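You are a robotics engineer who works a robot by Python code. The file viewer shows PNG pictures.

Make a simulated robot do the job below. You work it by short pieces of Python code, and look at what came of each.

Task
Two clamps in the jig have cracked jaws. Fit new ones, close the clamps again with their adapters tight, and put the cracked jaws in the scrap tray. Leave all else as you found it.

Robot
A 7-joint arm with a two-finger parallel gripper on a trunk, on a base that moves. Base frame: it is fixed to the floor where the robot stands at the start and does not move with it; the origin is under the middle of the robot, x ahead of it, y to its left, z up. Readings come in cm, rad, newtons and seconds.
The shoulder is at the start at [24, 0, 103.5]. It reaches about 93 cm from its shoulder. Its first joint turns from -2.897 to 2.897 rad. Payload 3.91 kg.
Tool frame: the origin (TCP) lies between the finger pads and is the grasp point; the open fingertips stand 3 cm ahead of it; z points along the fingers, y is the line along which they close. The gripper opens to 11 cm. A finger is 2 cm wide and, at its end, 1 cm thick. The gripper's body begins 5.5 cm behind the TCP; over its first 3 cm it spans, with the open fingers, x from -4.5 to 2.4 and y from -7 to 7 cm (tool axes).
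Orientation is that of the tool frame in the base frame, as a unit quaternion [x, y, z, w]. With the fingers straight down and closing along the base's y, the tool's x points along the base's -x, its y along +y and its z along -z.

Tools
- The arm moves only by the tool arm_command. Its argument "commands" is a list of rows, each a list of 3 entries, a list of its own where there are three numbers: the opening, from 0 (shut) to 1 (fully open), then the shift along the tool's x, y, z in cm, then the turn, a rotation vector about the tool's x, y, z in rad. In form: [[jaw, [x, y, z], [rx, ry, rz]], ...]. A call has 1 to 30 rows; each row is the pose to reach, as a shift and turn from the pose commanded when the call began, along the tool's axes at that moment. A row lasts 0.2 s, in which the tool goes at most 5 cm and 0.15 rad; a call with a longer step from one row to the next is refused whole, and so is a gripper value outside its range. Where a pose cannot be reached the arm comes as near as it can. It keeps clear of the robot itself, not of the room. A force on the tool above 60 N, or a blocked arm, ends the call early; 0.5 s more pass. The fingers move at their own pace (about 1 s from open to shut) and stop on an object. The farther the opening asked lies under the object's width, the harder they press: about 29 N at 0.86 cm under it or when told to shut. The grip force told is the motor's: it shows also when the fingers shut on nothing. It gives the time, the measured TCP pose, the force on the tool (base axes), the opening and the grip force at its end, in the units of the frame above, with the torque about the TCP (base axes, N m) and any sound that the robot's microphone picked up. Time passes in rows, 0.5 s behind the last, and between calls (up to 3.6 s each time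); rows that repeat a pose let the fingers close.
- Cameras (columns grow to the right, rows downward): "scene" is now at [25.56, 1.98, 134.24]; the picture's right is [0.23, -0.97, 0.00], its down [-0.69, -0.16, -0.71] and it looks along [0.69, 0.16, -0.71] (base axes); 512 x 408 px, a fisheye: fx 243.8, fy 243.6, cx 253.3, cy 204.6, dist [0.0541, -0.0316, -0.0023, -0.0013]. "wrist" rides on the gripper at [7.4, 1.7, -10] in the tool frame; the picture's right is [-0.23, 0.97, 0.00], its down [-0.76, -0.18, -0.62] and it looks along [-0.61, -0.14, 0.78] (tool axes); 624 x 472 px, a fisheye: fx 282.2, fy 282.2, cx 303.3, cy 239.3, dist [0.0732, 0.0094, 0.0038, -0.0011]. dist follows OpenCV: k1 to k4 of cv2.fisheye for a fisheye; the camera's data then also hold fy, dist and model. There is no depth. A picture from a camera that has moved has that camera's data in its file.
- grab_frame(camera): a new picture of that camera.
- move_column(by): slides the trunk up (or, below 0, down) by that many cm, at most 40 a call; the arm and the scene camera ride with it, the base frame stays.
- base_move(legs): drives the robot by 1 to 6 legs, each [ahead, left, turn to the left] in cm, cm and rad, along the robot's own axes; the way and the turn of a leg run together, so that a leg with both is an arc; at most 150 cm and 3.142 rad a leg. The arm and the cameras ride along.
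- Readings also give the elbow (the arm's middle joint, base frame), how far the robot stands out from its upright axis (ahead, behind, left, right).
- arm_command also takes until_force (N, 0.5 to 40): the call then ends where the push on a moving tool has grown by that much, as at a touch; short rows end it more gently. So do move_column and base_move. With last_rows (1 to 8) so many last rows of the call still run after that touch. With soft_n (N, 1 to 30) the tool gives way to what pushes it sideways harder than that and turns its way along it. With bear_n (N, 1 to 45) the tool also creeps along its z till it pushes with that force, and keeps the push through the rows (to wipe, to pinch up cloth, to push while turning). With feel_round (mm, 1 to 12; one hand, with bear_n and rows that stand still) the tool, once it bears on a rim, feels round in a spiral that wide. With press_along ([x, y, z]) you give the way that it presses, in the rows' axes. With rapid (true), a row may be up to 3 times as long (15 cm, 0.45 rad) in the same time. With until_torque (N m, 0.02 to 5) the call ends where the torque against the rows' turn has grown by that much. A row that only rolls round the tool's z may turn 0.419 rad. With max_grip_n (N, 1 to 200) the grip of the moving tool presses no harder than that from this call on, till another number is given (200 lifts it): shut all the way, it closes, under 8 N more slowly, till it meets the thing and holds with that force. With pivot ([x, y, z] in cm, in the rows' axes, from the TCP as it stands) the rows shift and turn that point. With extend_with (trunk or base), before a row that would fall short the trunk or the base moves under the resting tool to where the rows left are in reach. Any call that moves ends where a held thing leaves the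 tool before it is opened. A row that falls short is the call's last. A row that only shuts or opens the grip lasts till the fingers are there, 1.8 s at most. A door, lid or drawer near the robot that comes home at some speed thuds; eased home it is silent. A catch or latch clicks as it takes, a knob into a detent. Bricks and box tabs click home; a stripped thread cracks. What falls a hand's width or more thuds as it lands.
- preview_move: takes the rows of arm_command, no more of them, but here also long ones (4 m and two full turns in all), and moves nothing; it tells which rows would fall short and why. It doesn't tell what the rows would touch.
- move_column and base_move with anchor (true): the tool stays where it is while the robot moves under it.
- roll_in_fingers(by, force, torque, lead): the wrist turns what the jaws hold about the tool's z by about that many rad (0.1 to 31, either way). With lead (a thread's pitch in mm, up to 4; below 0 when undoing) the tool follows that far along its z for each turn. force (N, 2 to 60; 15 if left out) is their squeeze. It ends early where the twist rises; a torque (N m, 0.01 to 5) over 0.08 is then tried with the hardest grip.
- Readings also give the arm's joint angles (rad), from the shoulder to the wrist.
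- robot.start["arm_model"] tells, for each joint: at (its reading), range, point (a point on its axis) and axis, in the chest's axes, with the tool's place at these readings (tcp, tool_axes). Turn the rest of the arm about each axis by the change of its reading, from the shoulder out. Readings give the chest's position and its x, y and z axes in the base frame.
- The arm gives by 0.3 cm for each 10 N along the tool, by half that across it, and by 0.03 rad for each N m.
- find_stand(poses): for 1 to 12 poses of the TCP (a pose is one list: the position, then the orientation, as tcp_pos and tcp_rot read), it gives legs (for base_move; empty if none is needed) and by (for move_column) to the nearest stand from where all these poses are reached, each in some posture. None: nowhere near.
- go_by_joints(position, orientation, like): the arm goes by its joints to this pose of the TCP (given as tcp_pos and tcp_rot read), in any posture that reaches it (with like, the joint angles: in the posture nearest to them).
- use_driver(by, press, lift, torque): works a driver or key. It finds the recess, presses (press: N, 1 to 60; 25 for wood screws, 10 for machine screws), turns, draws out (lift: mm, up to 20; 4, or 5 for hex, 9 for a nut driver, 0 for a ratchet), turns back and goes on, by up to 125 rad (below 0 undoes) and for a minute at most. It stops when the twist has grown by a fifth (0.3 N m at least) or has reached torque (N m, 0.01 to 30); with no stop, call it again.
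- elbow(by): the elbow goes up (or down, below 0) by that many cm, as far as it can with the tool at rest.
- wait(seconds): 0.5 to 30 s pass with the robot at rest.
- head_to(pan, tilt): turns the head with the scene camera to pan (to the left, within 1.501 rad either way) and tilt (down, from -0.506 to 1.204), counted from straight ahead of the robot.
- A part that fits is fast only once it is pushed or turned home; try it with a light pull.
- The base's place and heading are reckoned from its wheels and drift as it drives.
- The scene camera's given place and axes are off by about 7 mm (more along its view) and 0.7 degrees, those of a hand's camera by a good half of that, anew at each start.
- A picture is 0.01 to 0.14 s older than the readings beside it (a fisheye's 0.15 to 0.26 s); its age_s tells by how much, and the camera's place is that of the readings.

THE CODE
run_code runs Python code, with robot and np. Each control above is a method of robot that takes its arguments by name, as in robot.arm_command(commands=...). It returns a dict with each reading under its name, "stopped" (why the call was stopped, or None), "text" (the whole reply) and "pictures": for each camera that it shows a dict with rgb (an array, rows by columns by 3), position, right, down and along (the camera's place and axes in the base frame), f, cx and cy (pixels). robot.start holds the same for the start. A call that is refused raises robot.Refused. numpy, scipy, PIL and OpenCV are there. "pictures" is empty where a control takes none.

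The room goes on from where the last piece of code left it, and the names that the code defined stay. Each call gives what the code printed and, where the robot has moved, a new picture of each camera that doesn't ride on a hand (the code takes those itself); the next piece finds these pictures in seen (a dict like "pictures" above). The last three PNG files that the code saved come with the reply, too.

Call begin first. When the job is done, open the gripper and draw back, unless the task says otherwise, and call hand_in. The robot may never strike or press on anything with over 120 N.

Request:
begin()

```text
The code runs in /workdir/runs/start0.
time: 0.0
tcp_pos: [56.43, 35.56, 111.11]
tcp_rot: [0.0, 1.0, 0.0, 0.0]
contact_force: [0.2, 1.0, -0.8]
torque: [0.0, -0.01, 0.01]
grip_width: 10.98
gripper_force: 0.1
joint angles: [-1.658, 1.855, 1.107, 1.583, -1.892, -2.011, -0.066]
elbow: [24.04, 34.18, 115.02]
trunk travel left (down, up): [-55.0, 13.2]
robot x, y, heading: [0.4, 0.24, 0.005]
stands out: [60.9, 34.0, 42.6, 34.0]
chest position: [14.0, -0.02, 103.44]
chest axes: [[1.0, 0.0, 0.0], [0.0, 1.0, 0.0], [0.0, 0.0, 1.0]]
head pan, tilt: [0.229, 0.787]
at 0 s; pictures: scene
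```

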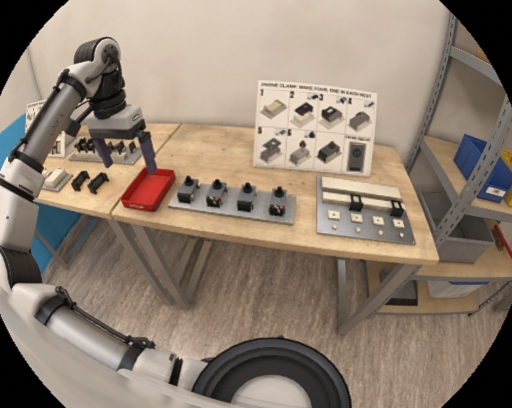

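```python
import cv2, numpy as np
from PIL import Image
print(robot.start.keys())
print(robot.start['arm_model'])
def save(p,name,scale=1,crop=None):
    im=p['rgb'] if isinstance(p,dict) else p
    im=np.asarray(im).astype(np.uint8)
    if crop: im=im[crop[1]:crop[3],crop[0]:crop[2]]
    if scale!=1: im=cv2.resize(im,None,fx=scale,fy=scale,interpolation=cv2.INTER_CUBIC)
    Image.fromarray(im).save(name)
r=robot.grab_frame(camera='scene'); s=r['pictures']['scene']
print({k:v for k,v in s.items() if k!='rgb'})
save(s,'s.png',3)
r=robot.grab_frame(camera='wrist'); w=r['pictures']['wrist']
print({k:v for k,v in w.items() if k!='rgb'})
save(w,'w.png',2)
print(r.keys())
```

```text
dict_keys(['stopped', 'text', 'time', 'tcp_pos', 'tcp_rot', 'contact_force', 'torque', 'grip_width', 'gripper_force', 'joint angles', 'elbow', 'trunk travel left (down, up)', 'robot x, y, heading', 'stands out', 'chest position', 'chest axes', 'head pan, tilt', 'pictures', 'arm_model'])
{'at': [-1.65754, 1.85511, 1.10671, 1.58389, -1.89211, -2.0101, -0.06702], 'range': [[-2.86234, 2.86234], [-1.15192, 2.16421], [-2.56563, 2.56563], [0.03491, 2.56563], [-2.86234, 2.86234], [-2.00713, 2.00713], [-3.00197, 3.00197]], 'point': [[10.0, 0.0, 10.0], [10.0, 0.0, 0.0], [9.1, 10.33, 3.03], [10.19, 34.26, 11.61], [20.34, 36.94, 17.53], [42.44, 35.47, 27.95], [42.44, 35.47, 20.95]], 'axis': [[0.0, 0.0, -1.0], [0.9962, 0.0866, 0.0], [-0.0831, 0.9563, 0.2804], [0.4242, 0.2886, -0.8584], [0.9028, -0.06, 0.4259], [-0.0662, -0.9978, -0.0003], [0.0008, 0.0002, -1.0]], 'slides': [False, False, False, False, False, False, False], 'tcp': [42.45, 35.47, 7.45], 'tool_axes': [[-1.0, -0.0007, -0.0008], [-0.0007, 1.0, 0.0002], [0.0008, 0.0002, -1.0]]}
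{'position': array([ 25.56,   1.98, 134.24]), 'right': array([ 0.2261, -0.9741,  0.    ]), 'down': array([-0.6894, -0.16  , -0.7065]), 'along': array([ 0.6882,  0.1598, -0.7077]), 'f': 243.8, 'cx': 253.3, 'cy': 204.6, 'fy': 243.6, 'dist': array([ 0.0541, -0.0316, -0.0023, -0.0013]), 'model': 'fisheye', 'age_s': 0.168}
{'position': array([ 49.05,  37.13, 121.03]), 'right': array([0.2268, 0.974 , 0.0015]), 'down': array([ 0.7612, -0.1782,  0.6236]), 'along': array([ 0.6075, -0.1403, -0.7818]), 'f': 282.2, 'cx': 303.3, 'cy': 239.3, 'fy': 282.2, 'dist': array([ 0.0732,  0.0094,  0.0038, -0.0011]), 'model': 'fisheye', 'age_s': 0.207}
dict_keys(['stopped', 'text', 'taken', 'pictures'])
at 0 s; pictures: s.png, w.png
```

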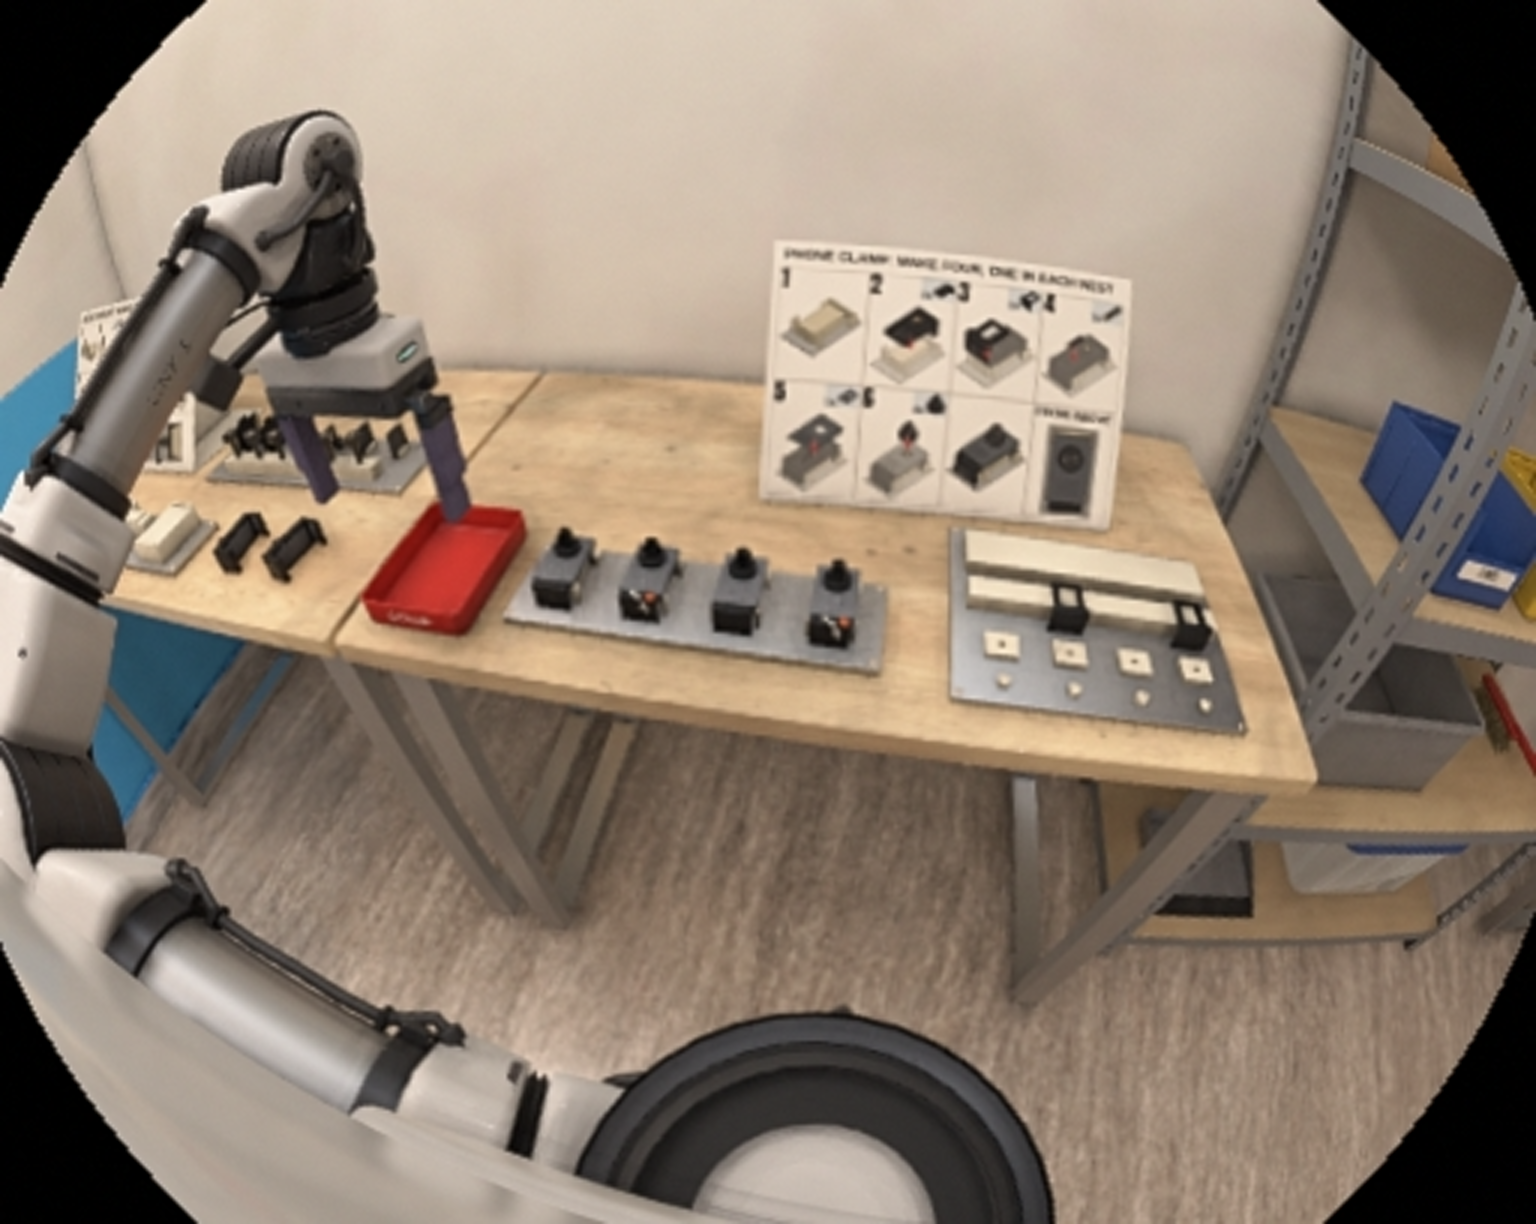

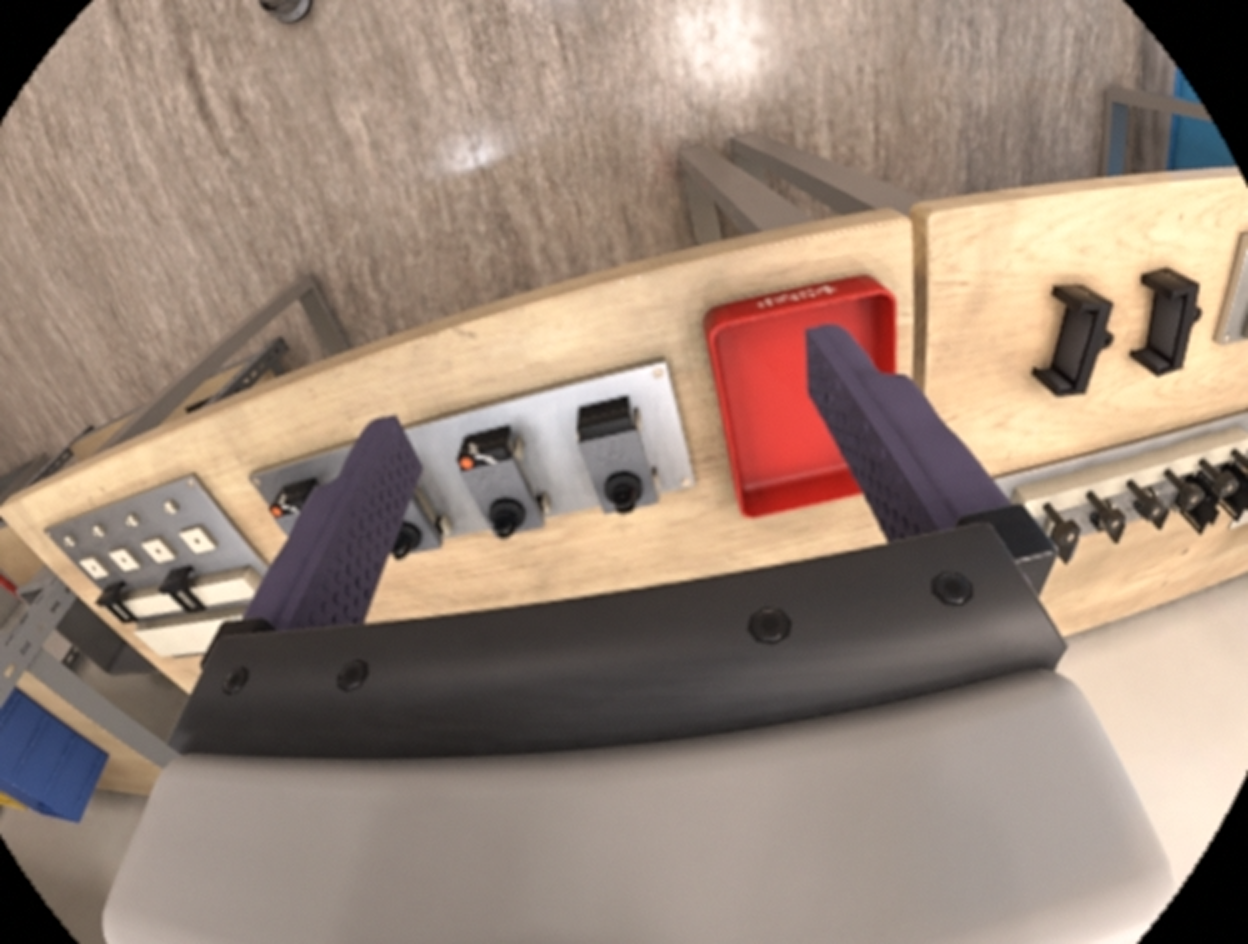

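```python
from scipy.spatial.transform import Rotation as R
import pickle
def ray(p,u,v):
    K=np.array([[p['f'],0,p['cx']],[0,p['fy'],p['cy']],[0,0,1.]])
    x=(u-p['cx'])/p['f']; y=(v-p['cy'])/p['fy']
    td=np.hypot(x,y); k=p['dist']; t=td
    for i in range(20):
        f=t*(1+k[0]*t**2+k[1]*t**4+k[2]*t**6+k[3]*t**8)-td
        df=1+3*k[0]*t**2+5*k[1]*t**4+7*k[2]*t**6+9*k[3]*t**8
        t-=f/df
    if td<1e-9: d=np.array([0,0,1.])
    else: d=np.array([np.sin(t)*x/td,np.sin(t)*y/td,np.cos(t)])
    d=d[0]*np.array(p['right'])+d[1]*np.array(p['down'])+d[2]*np.array(p['along'])
    return np.array(p['position'],float),d/np.linalg.norm(d)
def proj(p,X):
    X=np.atleast_2d(np.array(X,float))-p['position']
    x=X@p['right'];y=X@p['down'];z=X@p['along']
    r=np.hypot(x,y)+1e-12;t=np.arctan2(r,z);k=p['dist']
    td=t*(1+k[0]*t**2+k[1]*t**4+k[2]*t**6+k[3]*t**8)
    return np.stack([p['f']*td*x/r+p['cx'],p['fy']*td*y/r+p['cy']],-1)
def onz(p,u,v,z):
    o,d=ray(p,u,v); return o+d*(z-o[2])/d[2]
def tri(obs):
    A=np.zeros((3,3));b=np.zeros(3);rs=[]
    for p,u,v in obs:
        o,d=ray(p,u,v);M=np.eye(3)-np.outer(d,d);A+=M;b+=M@o;rs.append((o,M))
    X=np.linalg.solve(A,b)
    return X.round(2),[round(float(np.linalg.norm(M@(X-o))),2) for o,M in rs]
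def S(u,v,k=3): return ((u+.5)/k-.5,(v+.5)/k-.5)
for n,a,b in [('jig front left',(507,617),(665,360)),('jig front right',(880,675),(250,473)),('knob1',(567,533),(624,500)),('knob2',(652,543),(507,525)),('mark2',(651,597),(467,463)),('mark4',(845,623),(277,510)),('plate fl',(951,697),(195,474)),('table corner',(1313,782),(3,497)),('tablejoint',(335,648),(912,212))]:
    print(n,tri([(s,*S(*a)),(w,*S(*b,2))]))
for n,a in [('board bl',(761,497)),('board br',(1110,527))]:
    print(n,onz(s,*S(*a),85))
```

```text
jig front left (array([67.31, 37.11, 85.28]), [0.03, 0.03])
jig front right (array([67.97,  1.03, 86.15]), [0.38, 0.38])
knob1 (array([74.34, 32.51, 91.04]), [0.09, 0.09])
knob2 (array([74.57, 23.75, 91.18]), [0.15, 0.15])
mark2 (array([69.61, 22.22, 89.34]), [0.31, 0.31])
mark4 (array([70.01,  4.77, 89.69]), [0.33, 0.33])
plate fl (array([66.81, -5.3 , 86.02]), [0.29, 0.29])
table corner (array([ 63.48, -40.97,  84.95]), [0.26, 0.26])
tablejoint (array([60.57, 56.31, 82.71]), [0.17, 0.17])
board bl [92.00478223 17.39567343 85.        ]
board br [ 96.92060205 -23.54562931  85.        ]
at 0 s; pictures: none, as the robot has not moved
```

```python
class St: pass
st=St(); st.r=robot.start; st.jaw=1.0
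def pose(): return np.array(st.r['tcp_pos'],float),R.from_quat(st.r['tcp_rot'])
def rep(r,full=False):
    if 'tcp_pos' in r: st.r=r
    if full: print(r['text']); return r
    Rm=R.from_quat(r['tcp_rot'])
    e=(Rm*DOWN.inv()).as_rotvec()
    print('t',r['time'],'p',np.round(r['tcp_pos'],2),'rot(deg vs down)',np.round(np.degrees(e),1),'F',r['contact_force'],'T',r['torque'],'w',r['grip_width'],'gf',r['gripper_force'],'stop',r['stopped'])
    extra=[l for l in r['text'].split('\n') if not any(l.startswith(k) for k in ['time','tcp_','contact_force','torque','grip','joint angles','elbow','trunk travel','robot x','stands out','chest','head pan'])]
    if extra: print('   ',extra)
    return r
DOWN=R.from_quat([0,1,0,0])
def ori(yaw=0,pitch=0,roll=0):
    # yaw about base z (deg); pitch>0 tilts fingers forward (+x before yaw); roll about x
    return R.from_euler('z',yaw,degrees=True)*R.from_euler('x',roll,degrees=True)*R.from_euler('y',-pitch,degrees=True)*DOWN
def rows_to(p,Rt=None,jaw=None,step=3.0,astep=0.12,hold=1,p0=None,R0=None):
    if p0 is None: p0,R0=pose()
    if Rt is None: Rt=R0
    if jaw is None: jaw=st.jaw
    d=R0.inv().apply(np.array(p,float)-p0); rv=(R0.inv()*Rt).as_rotvec()
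    n=int(max(1,np.ceil(np.linalg.norm(d)/step),np.ceil(np.linalg.norm(rv)/astep)))
    rows=[[jaw,(d*i/n).tolist(),(rv*i/n).tolist()] for i in range(1,n+1)]
    return rows+[rows[-1]]*hold
def goto(p,Rt=None,jaw=None,step=3.0,astep=0.12,hold=1,**kw):
    if jaw is not None: st.jaw=jaw
    if Rt is None: Rt=pose()[1]
    while True:
        rows=rows_to(p,Rt,jaw,step,astep,hold)
        r=robot.arm_command(commands=rows[:30],**kw); rep(r)
        if len(rows)-hold<=30 or r['stopped']: return r
def prev(p,Rt=None):
    print(robot.preview_move(commands=rows_to(p,Rt,step=4,hold=0)[:30])['text'])
pics={}
def snap(name,cam='wrist',scale=2,crop=None,flip=False):
    p=robot.grab_frame(camera=cam)['pictures'][cam]; p=dict(p); p['tcp']=pose(); pics[name]=p
    if scale: save(p,name+'.png',scale,crop)
    return p
prev([76,-3,110],ori(0,55))
```

```text
every row is in reach
at 0 s; pictures: scene
```

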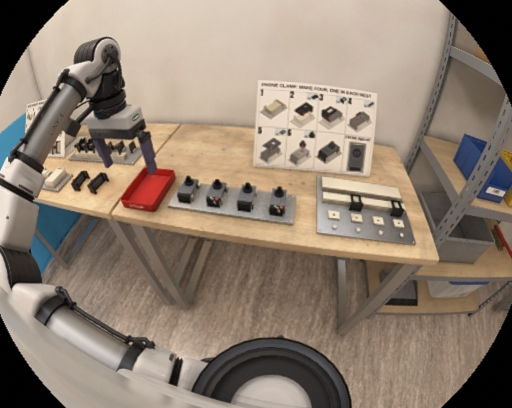

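```python
goto([76,-3,110],ori(0,55),step=4)
p=snap('b1',scale=0); save(p['rgb'][::-1,::-1],'b1.png',2)
print(st.r['joint angles'],st.r['elbow'])
```

```text
t 2.9 p [ 76.34  -3.09 109.81] rot(deg vs down) [  0.2 -54.8   0.4] F [-0.6, -0.5, -0.5] T [-0.01, -0.01, -0.01] w 10.98 gf 0.0 stop None
    ["joints allow a turn about the tool's z of: [1.571, -2.269]"]
[-1.086, 1.89, 1.19, 2.164, -1.159, -1.321, -1.237] [42.51, 28.48, 116.11]
at 3 s; pictures: scene, b1.png
```

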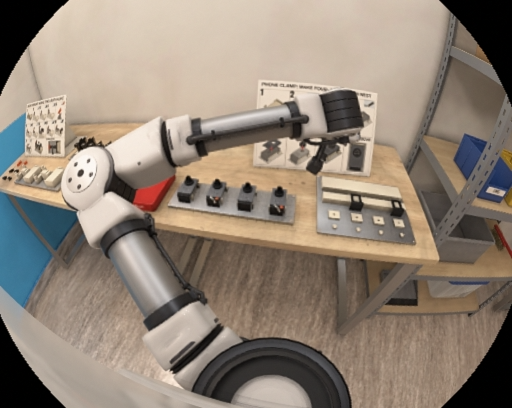

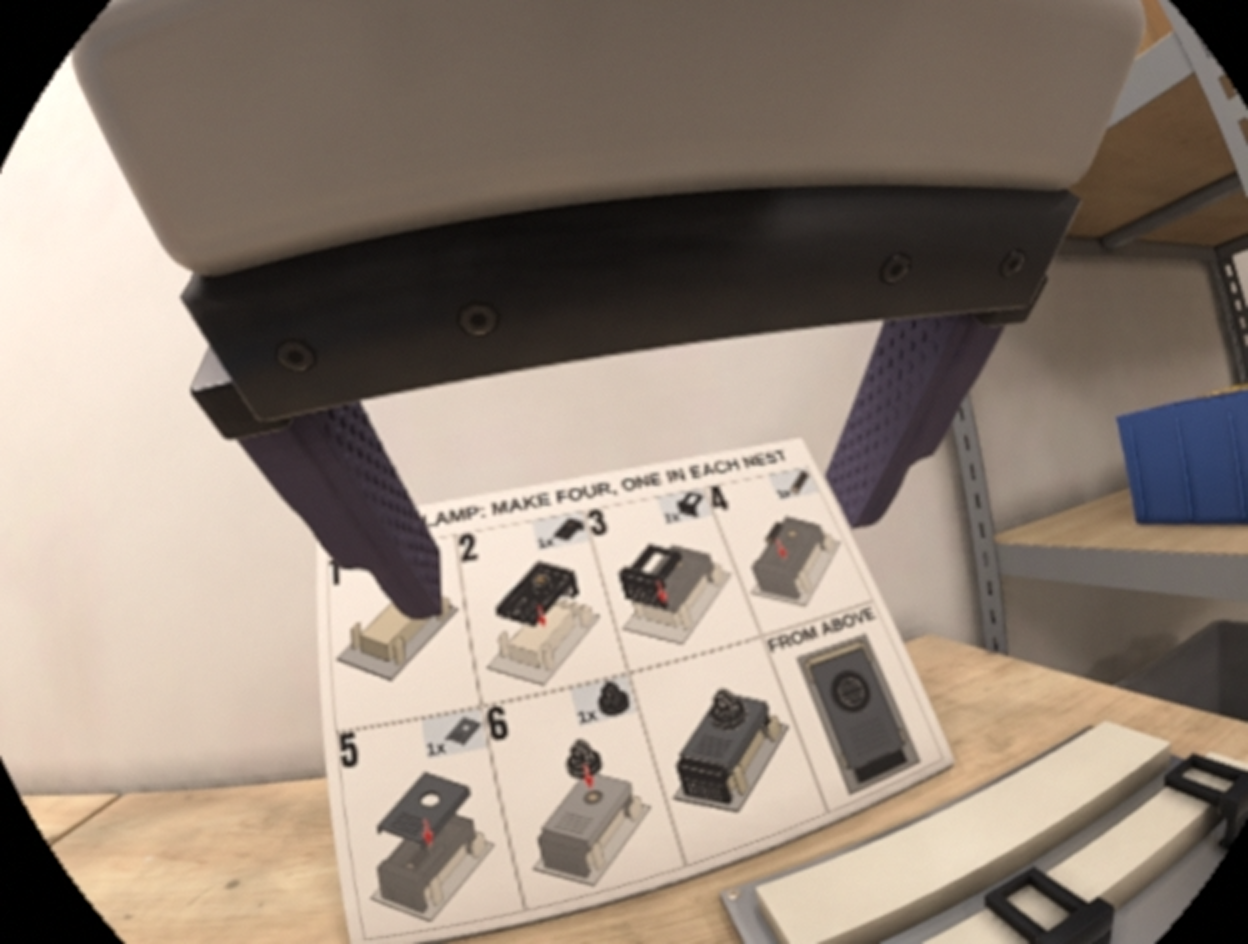

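```python
def Fl(u,v,k=2): return (623-((u+.5)/k-.5),471-((v+.5)/k-.5))
b=pics['b1']
print(tri([(s,*S(1130,281)),(b,*Fl(803,438))]))
print(tri([(s,*S(1110,527)),(b,*Fl(953,765))]))
print(tri([(s,*S(875,285)),(b,*Fl(468,548))]))
print(tri([(s,*S(869,400)),(b,*Fl(498,724))]))
print(tri([(s,*S(780,394)),(b,*Fl(348,750))]))
def planeview(p,O,ex,ey,wcm,hcm,ppc,name=None):
    # O top-left, ex right, ey down
    xs=(np.arange(int(wcm*ppc))+.5)/ppc; ys=(np.arange(int(hcm*ppc))+.5)/ppc
    X,Y=np.meshgrid(xs,ys)
    P=np.array(O)+X.reshape(-1,1)*np.array(ex)+Y.reshape(-1,1)*np.array(ey)
    uv=proj(p,P).reshape(X.shape+(2,)).astype(np.float32)
    im=cv2.remap(np.asarray(p['rgb']).astype(np.uint8),uv[...,0],uv[...,1],cv2.INTER_CUBIC)
    if name: Image.fromarray(im).save(name)
    return im
def vcam(p,target,fov=40,N=(1000,800),up=(0,0,1)):
    a=np.array(target,float)-p['position'];a/=np.linalg.norm(a)
    rt=np.cross(a,up);rt/=np.linalg.norm(rt);dn=np.cross(a,rt)
    f=N[0]/2/np.tan(np.radians(fov/2))
    X,Y=np.meshgrid(np.arange(N[0])-N[0]/2,np.arange(N[1])-N[1]/2)
    P=p['position']+a*f+X.reshape(-1,1)*rt+Y.reshape(-1,1)*dn
    uv=proj(p,P).reshape(X.shape+(2,)).astype(np.float32)
    im=cv2.remap(np.asarray(p['rgb']).astype(np.uint8),uv[...,0],uv[...,1],cv2.INTER_CUBIC)
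    return dict(rgb=im,uv=uv,src=p,a=a,rt=rt,dn=dn,f=f,N=N)
```

```text
(array([106.23, -20.48, 111.43]), [0.3, 0.3])
(array([ 93.75, -22.39,  87.45]), [0.22, 0.22])
(array([103.51,   6.8 , 107.57]), [0.71, 0.71])
(array([97.97,  6.12, 96.45]), [0.7, 0.7])
(array([98.32, 16.3 , 95.84]), [0.72, 0.72])
at 3 s; pictures: none, as the robot has not moved
```

```python
goto([95,0,110.5],ori(0,55),step=3)
p=snap('b2',scale=0)
v=vcam(p,[101.5,2,103],70,(1400,800)); save(v,'b2.png')
goto([95,-12,110.5],ori(0,55),step=3)
p=snap('b3',scale=0)
v=vcam(p,[101.5,-12,103],70,(1400,800)); save(v,'b3.png')
```

```text
t 4.8 p [ 94.63  -0.13 110.51] rot(deg vs down) [  0.  -55.   -0.2] F [0.4, -0.7, -0.2] T [0.0, 0.01, -0.02] w 10.98 gf 0.1 stop None
    ["joints allow a turn about the tool's z of: [3.84, -3.84]"]
t 6.1 p [ 95.19 -11.71 110.61] rot(deg vs down) [  0.  -55.3  -0.2] F [0.7, 0.6, 0.7] T [0.0, 0.01, -0.05] w 10.98 gf 0.0 stop None
    ["joints allow a turn about the tool's z of: [4.014, -3.491]"]
at 6 s; pictures: scene, b2.png, b3.png
```

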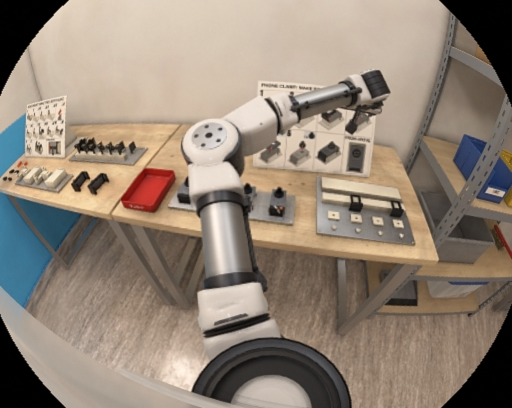

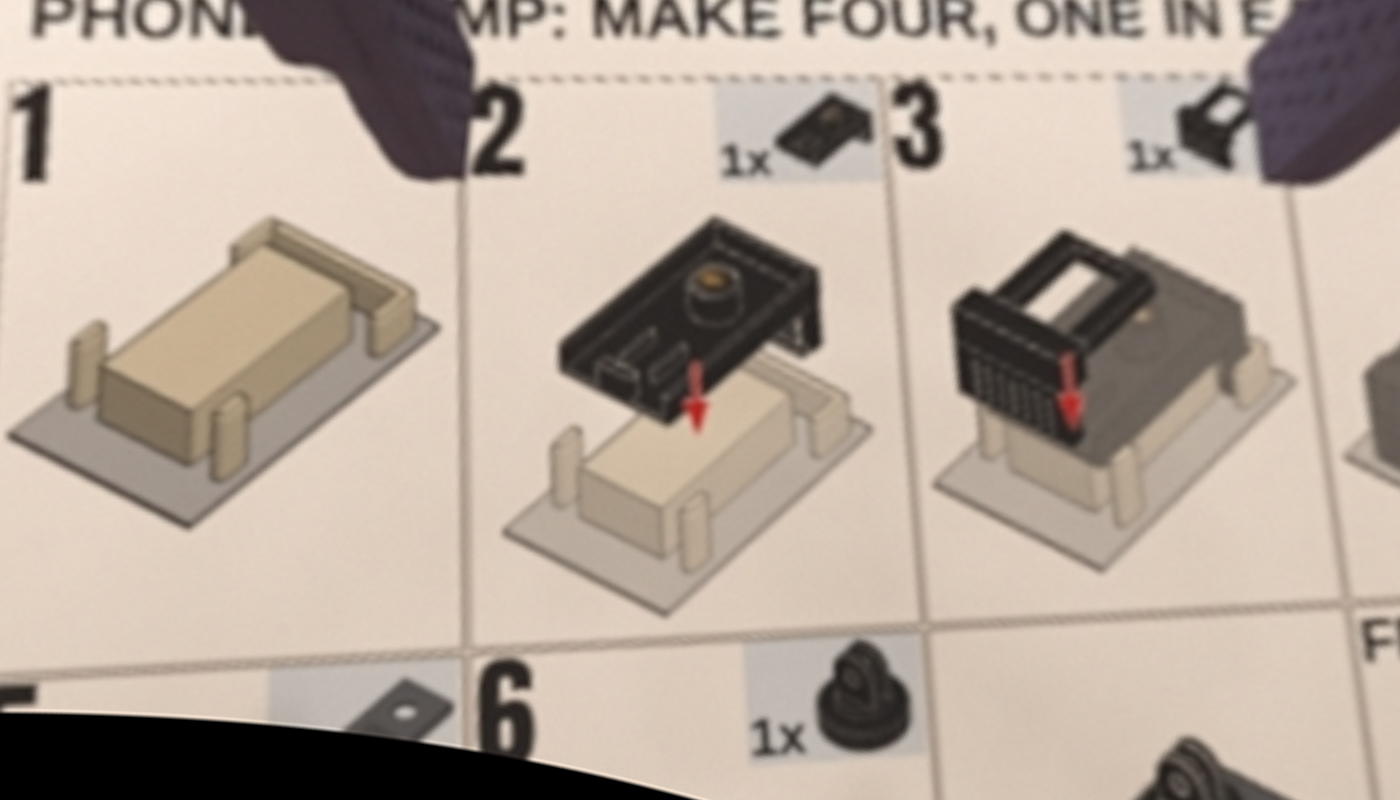

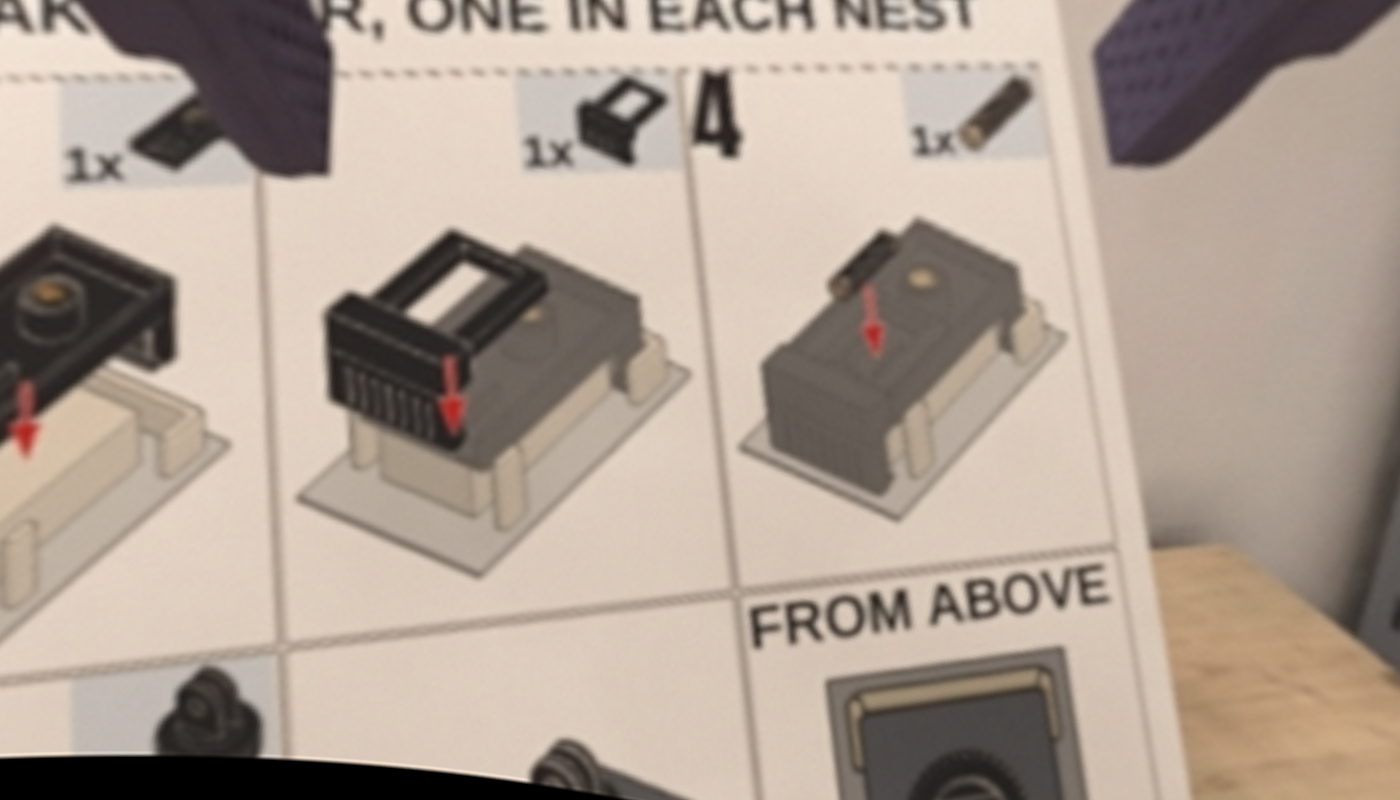

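```python
goto([90,-11,101],ori(0,52),step=3)
p=snap('b4',scale=0)
v=vcam(p,[95.5,-11,92],70,(1400,800)); save(v,'b4.png')
goto([89.5,7,101.5],ori(0,52),step=3)
p=snap('b5',scale=0)
v=vcam(p,[95.5,8,92],70,(1400,800)); save(v,'b5.png')
```

```text
t 7.3 p [ 89.86 -11.18 100.95] rot(deg vs down) [ -0.5 -52.4   0. ] F [0.2, -0.8, -0.8] T [-0.03, 0.01, 0.0] w 10.98 gf 0.2 stop None
    ["joints allow a turn about the tool's z of: [4.363, -4.014]"]
t 9.3 p [ 89.51   6.96 101.58] rot(deg vs down) [  0.4 -51.7   0.5] F [-0.4, 0.3, -0.4] T [-0.01, -0.01, 0.02] w 10.98 gf 0.0 stop None
    ["joints allow a turn about the tool's z of: [4.014, -4.363]"]
at 9 s; pictures: scene, b4.png, b5.png
```

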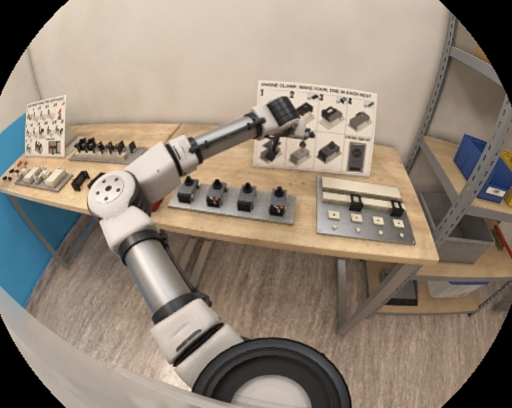

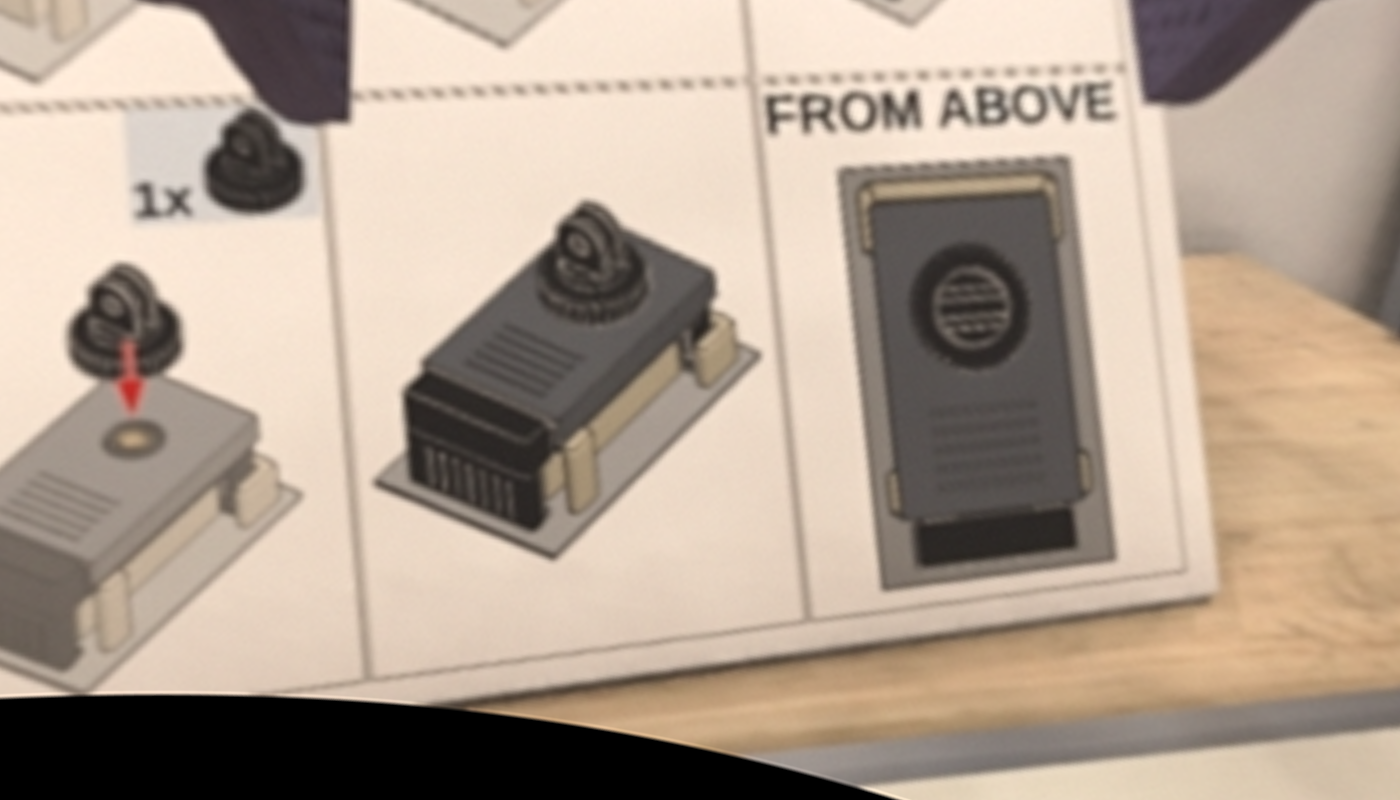

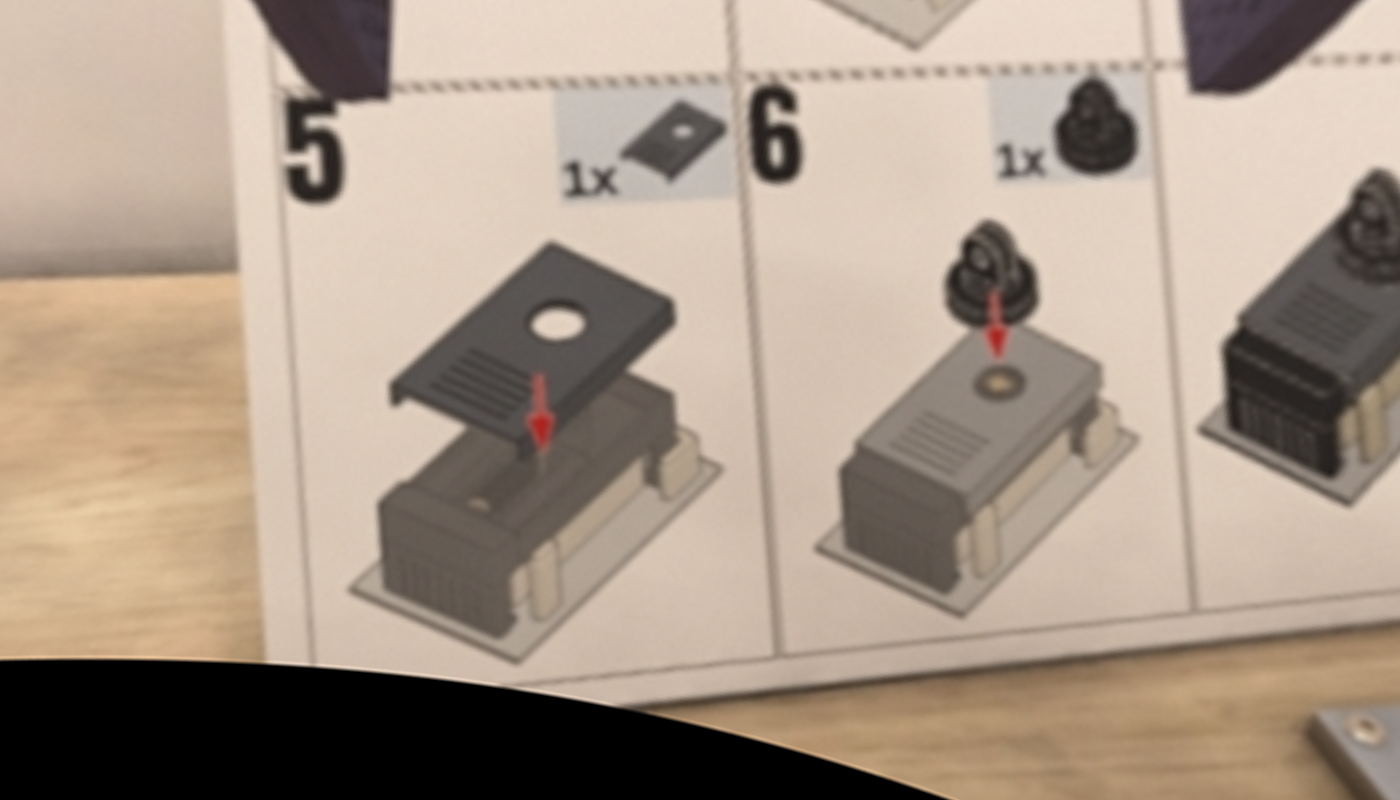

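```python
goto([80,7,106],ori(0,25),step=3)
goto([73,9,99],ori(0,0),step=3)
p=snap('j1',scale=0); save(p['rgb'][::-1,::-1],'j1.png',2)
goto([73,26,99],ori(0,0),step=3)
p=snap('j2',scale=0); save(p['rgb'][::-1,::-1],'j2.png',2)
print(st.r['joint angles'],st.r['elbow'])
```

```text
t 10.6 p [ 79.77   7.01 105.98] rot(deg vs down) [ -0.3 -25.   -0.7] F [0.0, -0.2, -1.3] T [0.0, -0.02, -0.01] w 10.98 gf 0.0 stop None
    ["joints allow a turn about the tool's z of: [3.665, -2.269]"]
t 11.9 p [73.18  8.83 99.15] rot(deg vs down) [0.3 0.  0.5] F [0.1, -0.1, 0.1] T [0.0, 0.02, -0.02] w 10.98 gf 0.1 stop None
    ["joints allow a turn about the tool's z of: [3.665, -2.443]"]
t 13.6 p [72.73 26.05 98.81] rot(deg vs down) [-0.2  0.1  0. ] F [-0.4, -0.2, -0.7] T [0.04, 0.02, 0.01] w 10.98 gf 0.0 stop None
    ["joints allow a turn about the tool's z of: [3.142, -2.793]"]
[-1.265, 1.805, 1.412, 1.496, -1.798, -1.744, -0.269] [37.89, 32.15, 112.51]
at 14 s; pictures: scene, j1.png, j2.png
```

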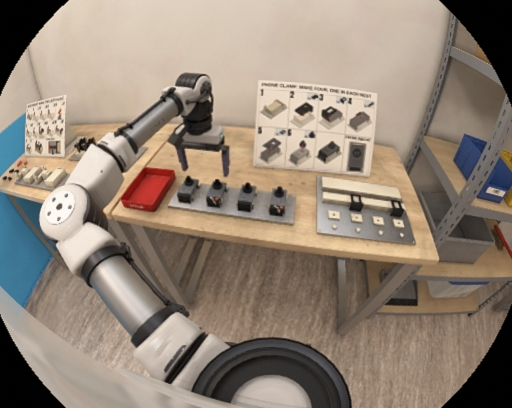

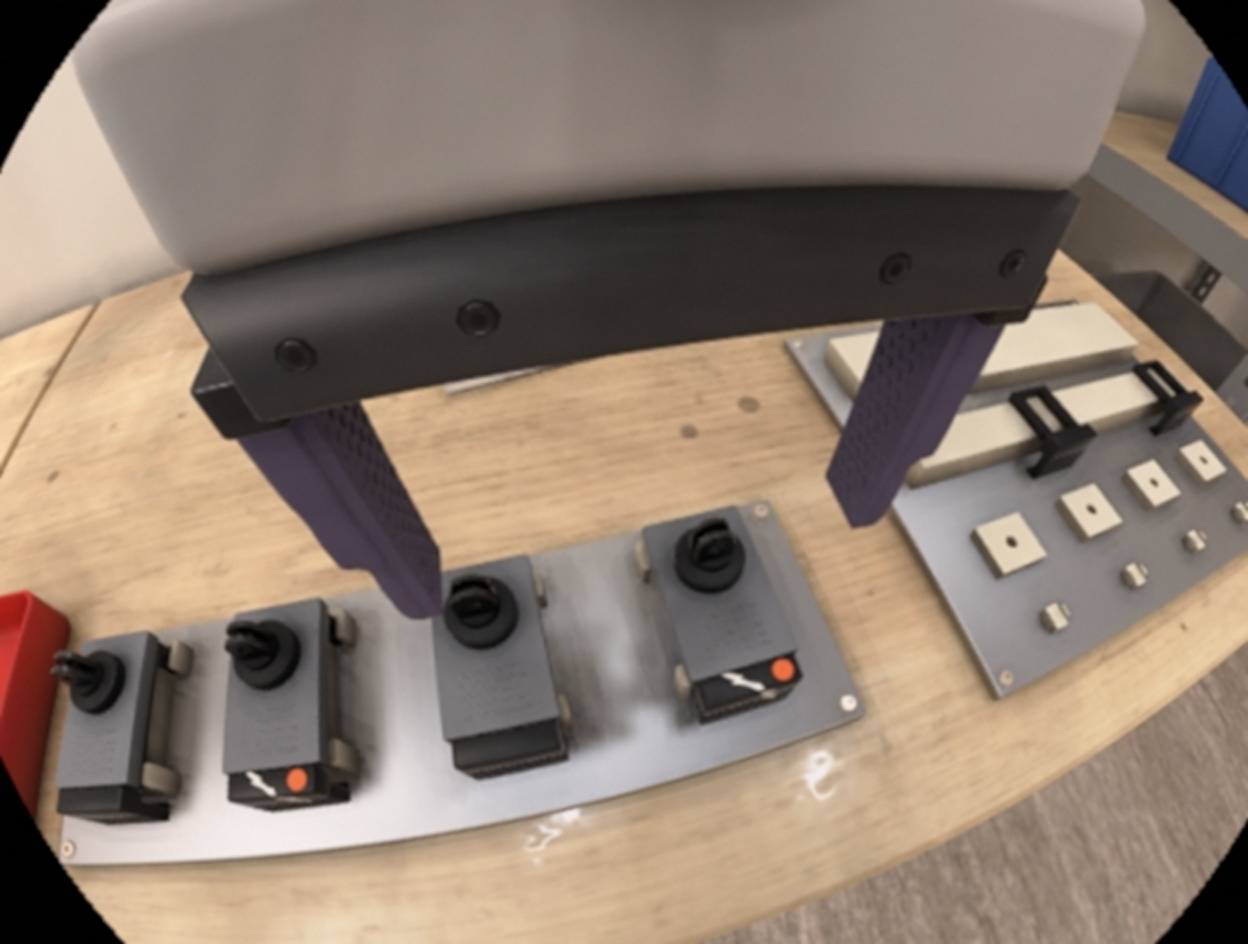

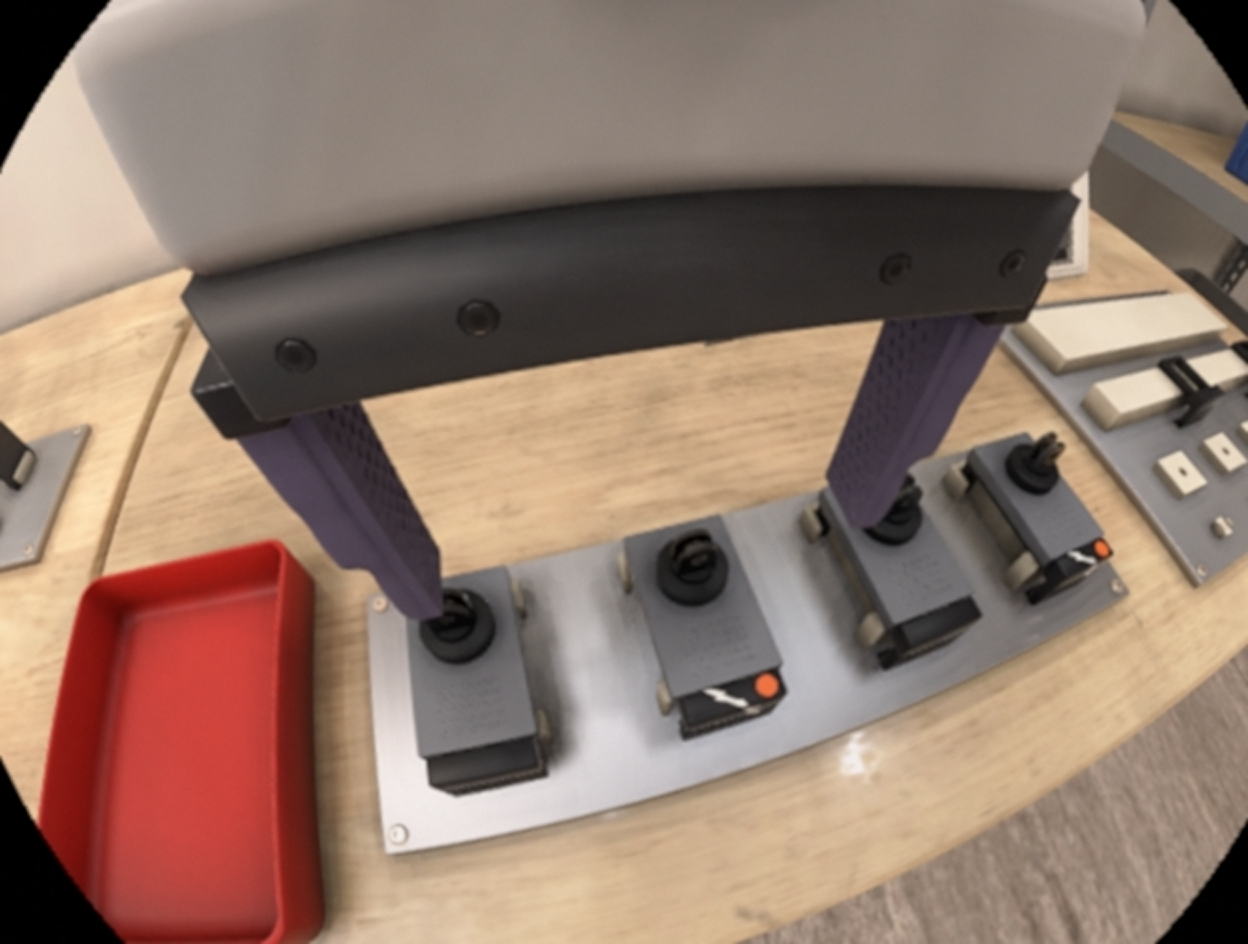

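```python
import io,contextlib
@contextlib.contextmanager
def quiet():
    with contextlib.redirect_stdout(io.StringIO()): yield
def snapw(name):
    robot.wait(seconds=0.5) if False else None
    return snap(name,scale=0)
views=[([72,14,99],0,0,0),([72,14,100],45,0,0),([72,16,99],85,0,0),([72,22,98],85,15,0),([73,14,106],40,10,0),([72,12,100],-45,0,0),([72,12,99],-85,0,0),([72,5,99],-85,15,0),([74,14,104],0,20,0),([70,14,100],0,-20,0),([72,18,100],0,0,20),([72,10,100],0,0,-20)]
for i,(P,y,pi_,ro) in enumerate(views):
    r=goto(P,ori(y,pi_,ro),hold=4,astep=0.14)
    if r['stopped']: break
    snap('c%d'%i,scale=0)
def mosaic(names,cols,name,flip=True,scale=1):
    ims=[np.asarray(pics[n]['rgb']).astype(np.uint8) if isinstance(n,str) else n for n in names]
    if flip: ims=[i[::-1,::-1] for i in ims]
    while len(ims)%cols: ims.append(np.zeros_like(ims[0]))
    save(np.vstack([np.hstack(ims[i:i+cols]) for i in range(0,len(ims),cols)]),name,scale)
mosaic(['c%d'%i for i in range(6)],3,'m1.png')
mosaic(['c%d'%i for i in range(6,12)],3,'m2.png')
```

```text
t 15.5 p [72.23 14.01 99.09] rot(deg vs down) [-0.1  0.1  0. ] F [0.4, 0.8, 0.2] T [0.0, 0.01, 0.0] w 10.98 gf 0.1 stop None
    ['mean force: [-0.07, -0.31, -0.31]', "joints allow a turn about the tool's z of: [3.491, -2.443]"]
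t 17.6 p [71.87 14.15 99.73] rot(deg vs down) [ 0.4 -0.4 45.2] F [0.0, -0.3, -0.5] T [0.0, -0.06, -0.02] w 10.98 gf 0.2 stop None
    ['mean force: [0.27, 0.01, 0.21]', "joints allow a turn about the tool's z of: [4.363, -1.745]"]
t 19.5 p [72.11 15.85 99.32] rot(deg vs down) [-0.1  0.1 84.9] F [-0.2, -0.4, 0.6] T [0.0, 0.0, -0.02] w 10.98 gf 0.0 stop None
    ['mean force: [-0.06, 0.16, -0.27]', "joints allow a turn about the tool's z of: [5.061, -1.047]"]
t 21.0 p [72.15 22.06 97.94] rot(deg vs down) [ 11.1 -12.   84.3] F [0.5, -0.7, -0.5] T [0.0, 0.03, -0.01] w 10.98 gf 0.2 stop None
    ['mean force: [0.16, 0.09, -0.04]', "joints allow a turn about the tool's z of: [4.887, -1.047]"]
t 23.1 p [ 72.9   13.86 106.07] rot(deg vs down) [ 3.6 -9.5 39.8] F [-0.2, 0.4, 0.1] T [0.03, 0.02, 0.04] w 10.98 gf 0.0 stop None
    ['mean force: [-0.04, -0.02, 0.22]', "joints allow a turn about the tool's z of: [4.189, -1.745]"]
t 26.2 p [ 72.03  11.94 100.03] rot(deg vs down) [  0.   -0.5 -44.9] F [-0.7, -1.1, 0.0] T [0.01, -0.01, -0.01] w 10.98 gf 0.1 stop None
    ['mean force: [-0.29, 0.17, 0.04]', "joints allow a turn about the tool's z of: [2.793, -3.316]"]
t 28.1 p [71.99 12.15 98.99] rot(deg vs down) [  0.    0.3 -85.1] F [0.6, -0.2, 0.4] T [0.02, 0.03, -0.01] w 10.98 gf 0.2 stop None
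    ['mean force: [-0.02, 0.04, 0.16]', "joints allow a turn about the tool's z of: [2.094, -4.014]"]
t 29.6 p [72.12  5.04 98.94] rot(deg vs down) [-11.2 -12.1 -84.6] F [-0.4, 0.1, 0.5] T [0.01, -0.01, 0.01] w 10.98 gf 0.1 stop None
    ['mean force: [0.04, -0.23, 0.22]', "joints allow a turn about the tool's z of: [2.269, -4.014]"]
t 32.7 p [ 73.86  13.9  103.89] rot(deg vs down) [  0.  -19.9   0.1] F [0.5, 0.5, -0.1] T [0.01, -0.02, 0.0] w 10.98 gf 0.1 stop None
    ['mean force: [0.04, -0.16, -0.22]', "joints allow a turn about the tool's z of: [3.491, -1.571]"]
t 34.6 p [ 70.    14.01 100.18] rot(deg vs down) [-0.2 19.8  0.1] F [-0.7, -0.4, 0.3] T [0.0, 0.04, 0.0] w 10.98 gf 0.0 stop None
    ['mean force: [0.21, 0.23, 0.22]', "joints allow a turn about the tool's z of: [3.491, -2.618]"]
t 36.3 p [ 72.07  18.04 100.12] rot(deg vs down) [20.3  0.3 -0.1] F [0.4, -0.3, 1.0] T [0.0, 0.01, -0.02] w 10.98 gf 0.1 stop None
    ['mean force: [0.21, 0.43, 0.09]', "joints allow a turn about the tool's z of: [3.491, -2.443]"]
t 38.4 p [71.92 10.04 99.74] rot(deg vs down) [-20.1  -0.3   0.1] F [-0.2, -0.1, -0.6] T [-0.02, -0.02, -0.01] w 10.98 gf 0.0 stop None
    ['mean force: [-0.08, -0.41, 0.05]', "joints allow a turn about the tool's z of: [3.665, -2.269]"]
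at 38 s; pictures: scene, m1.png, m2.png
```

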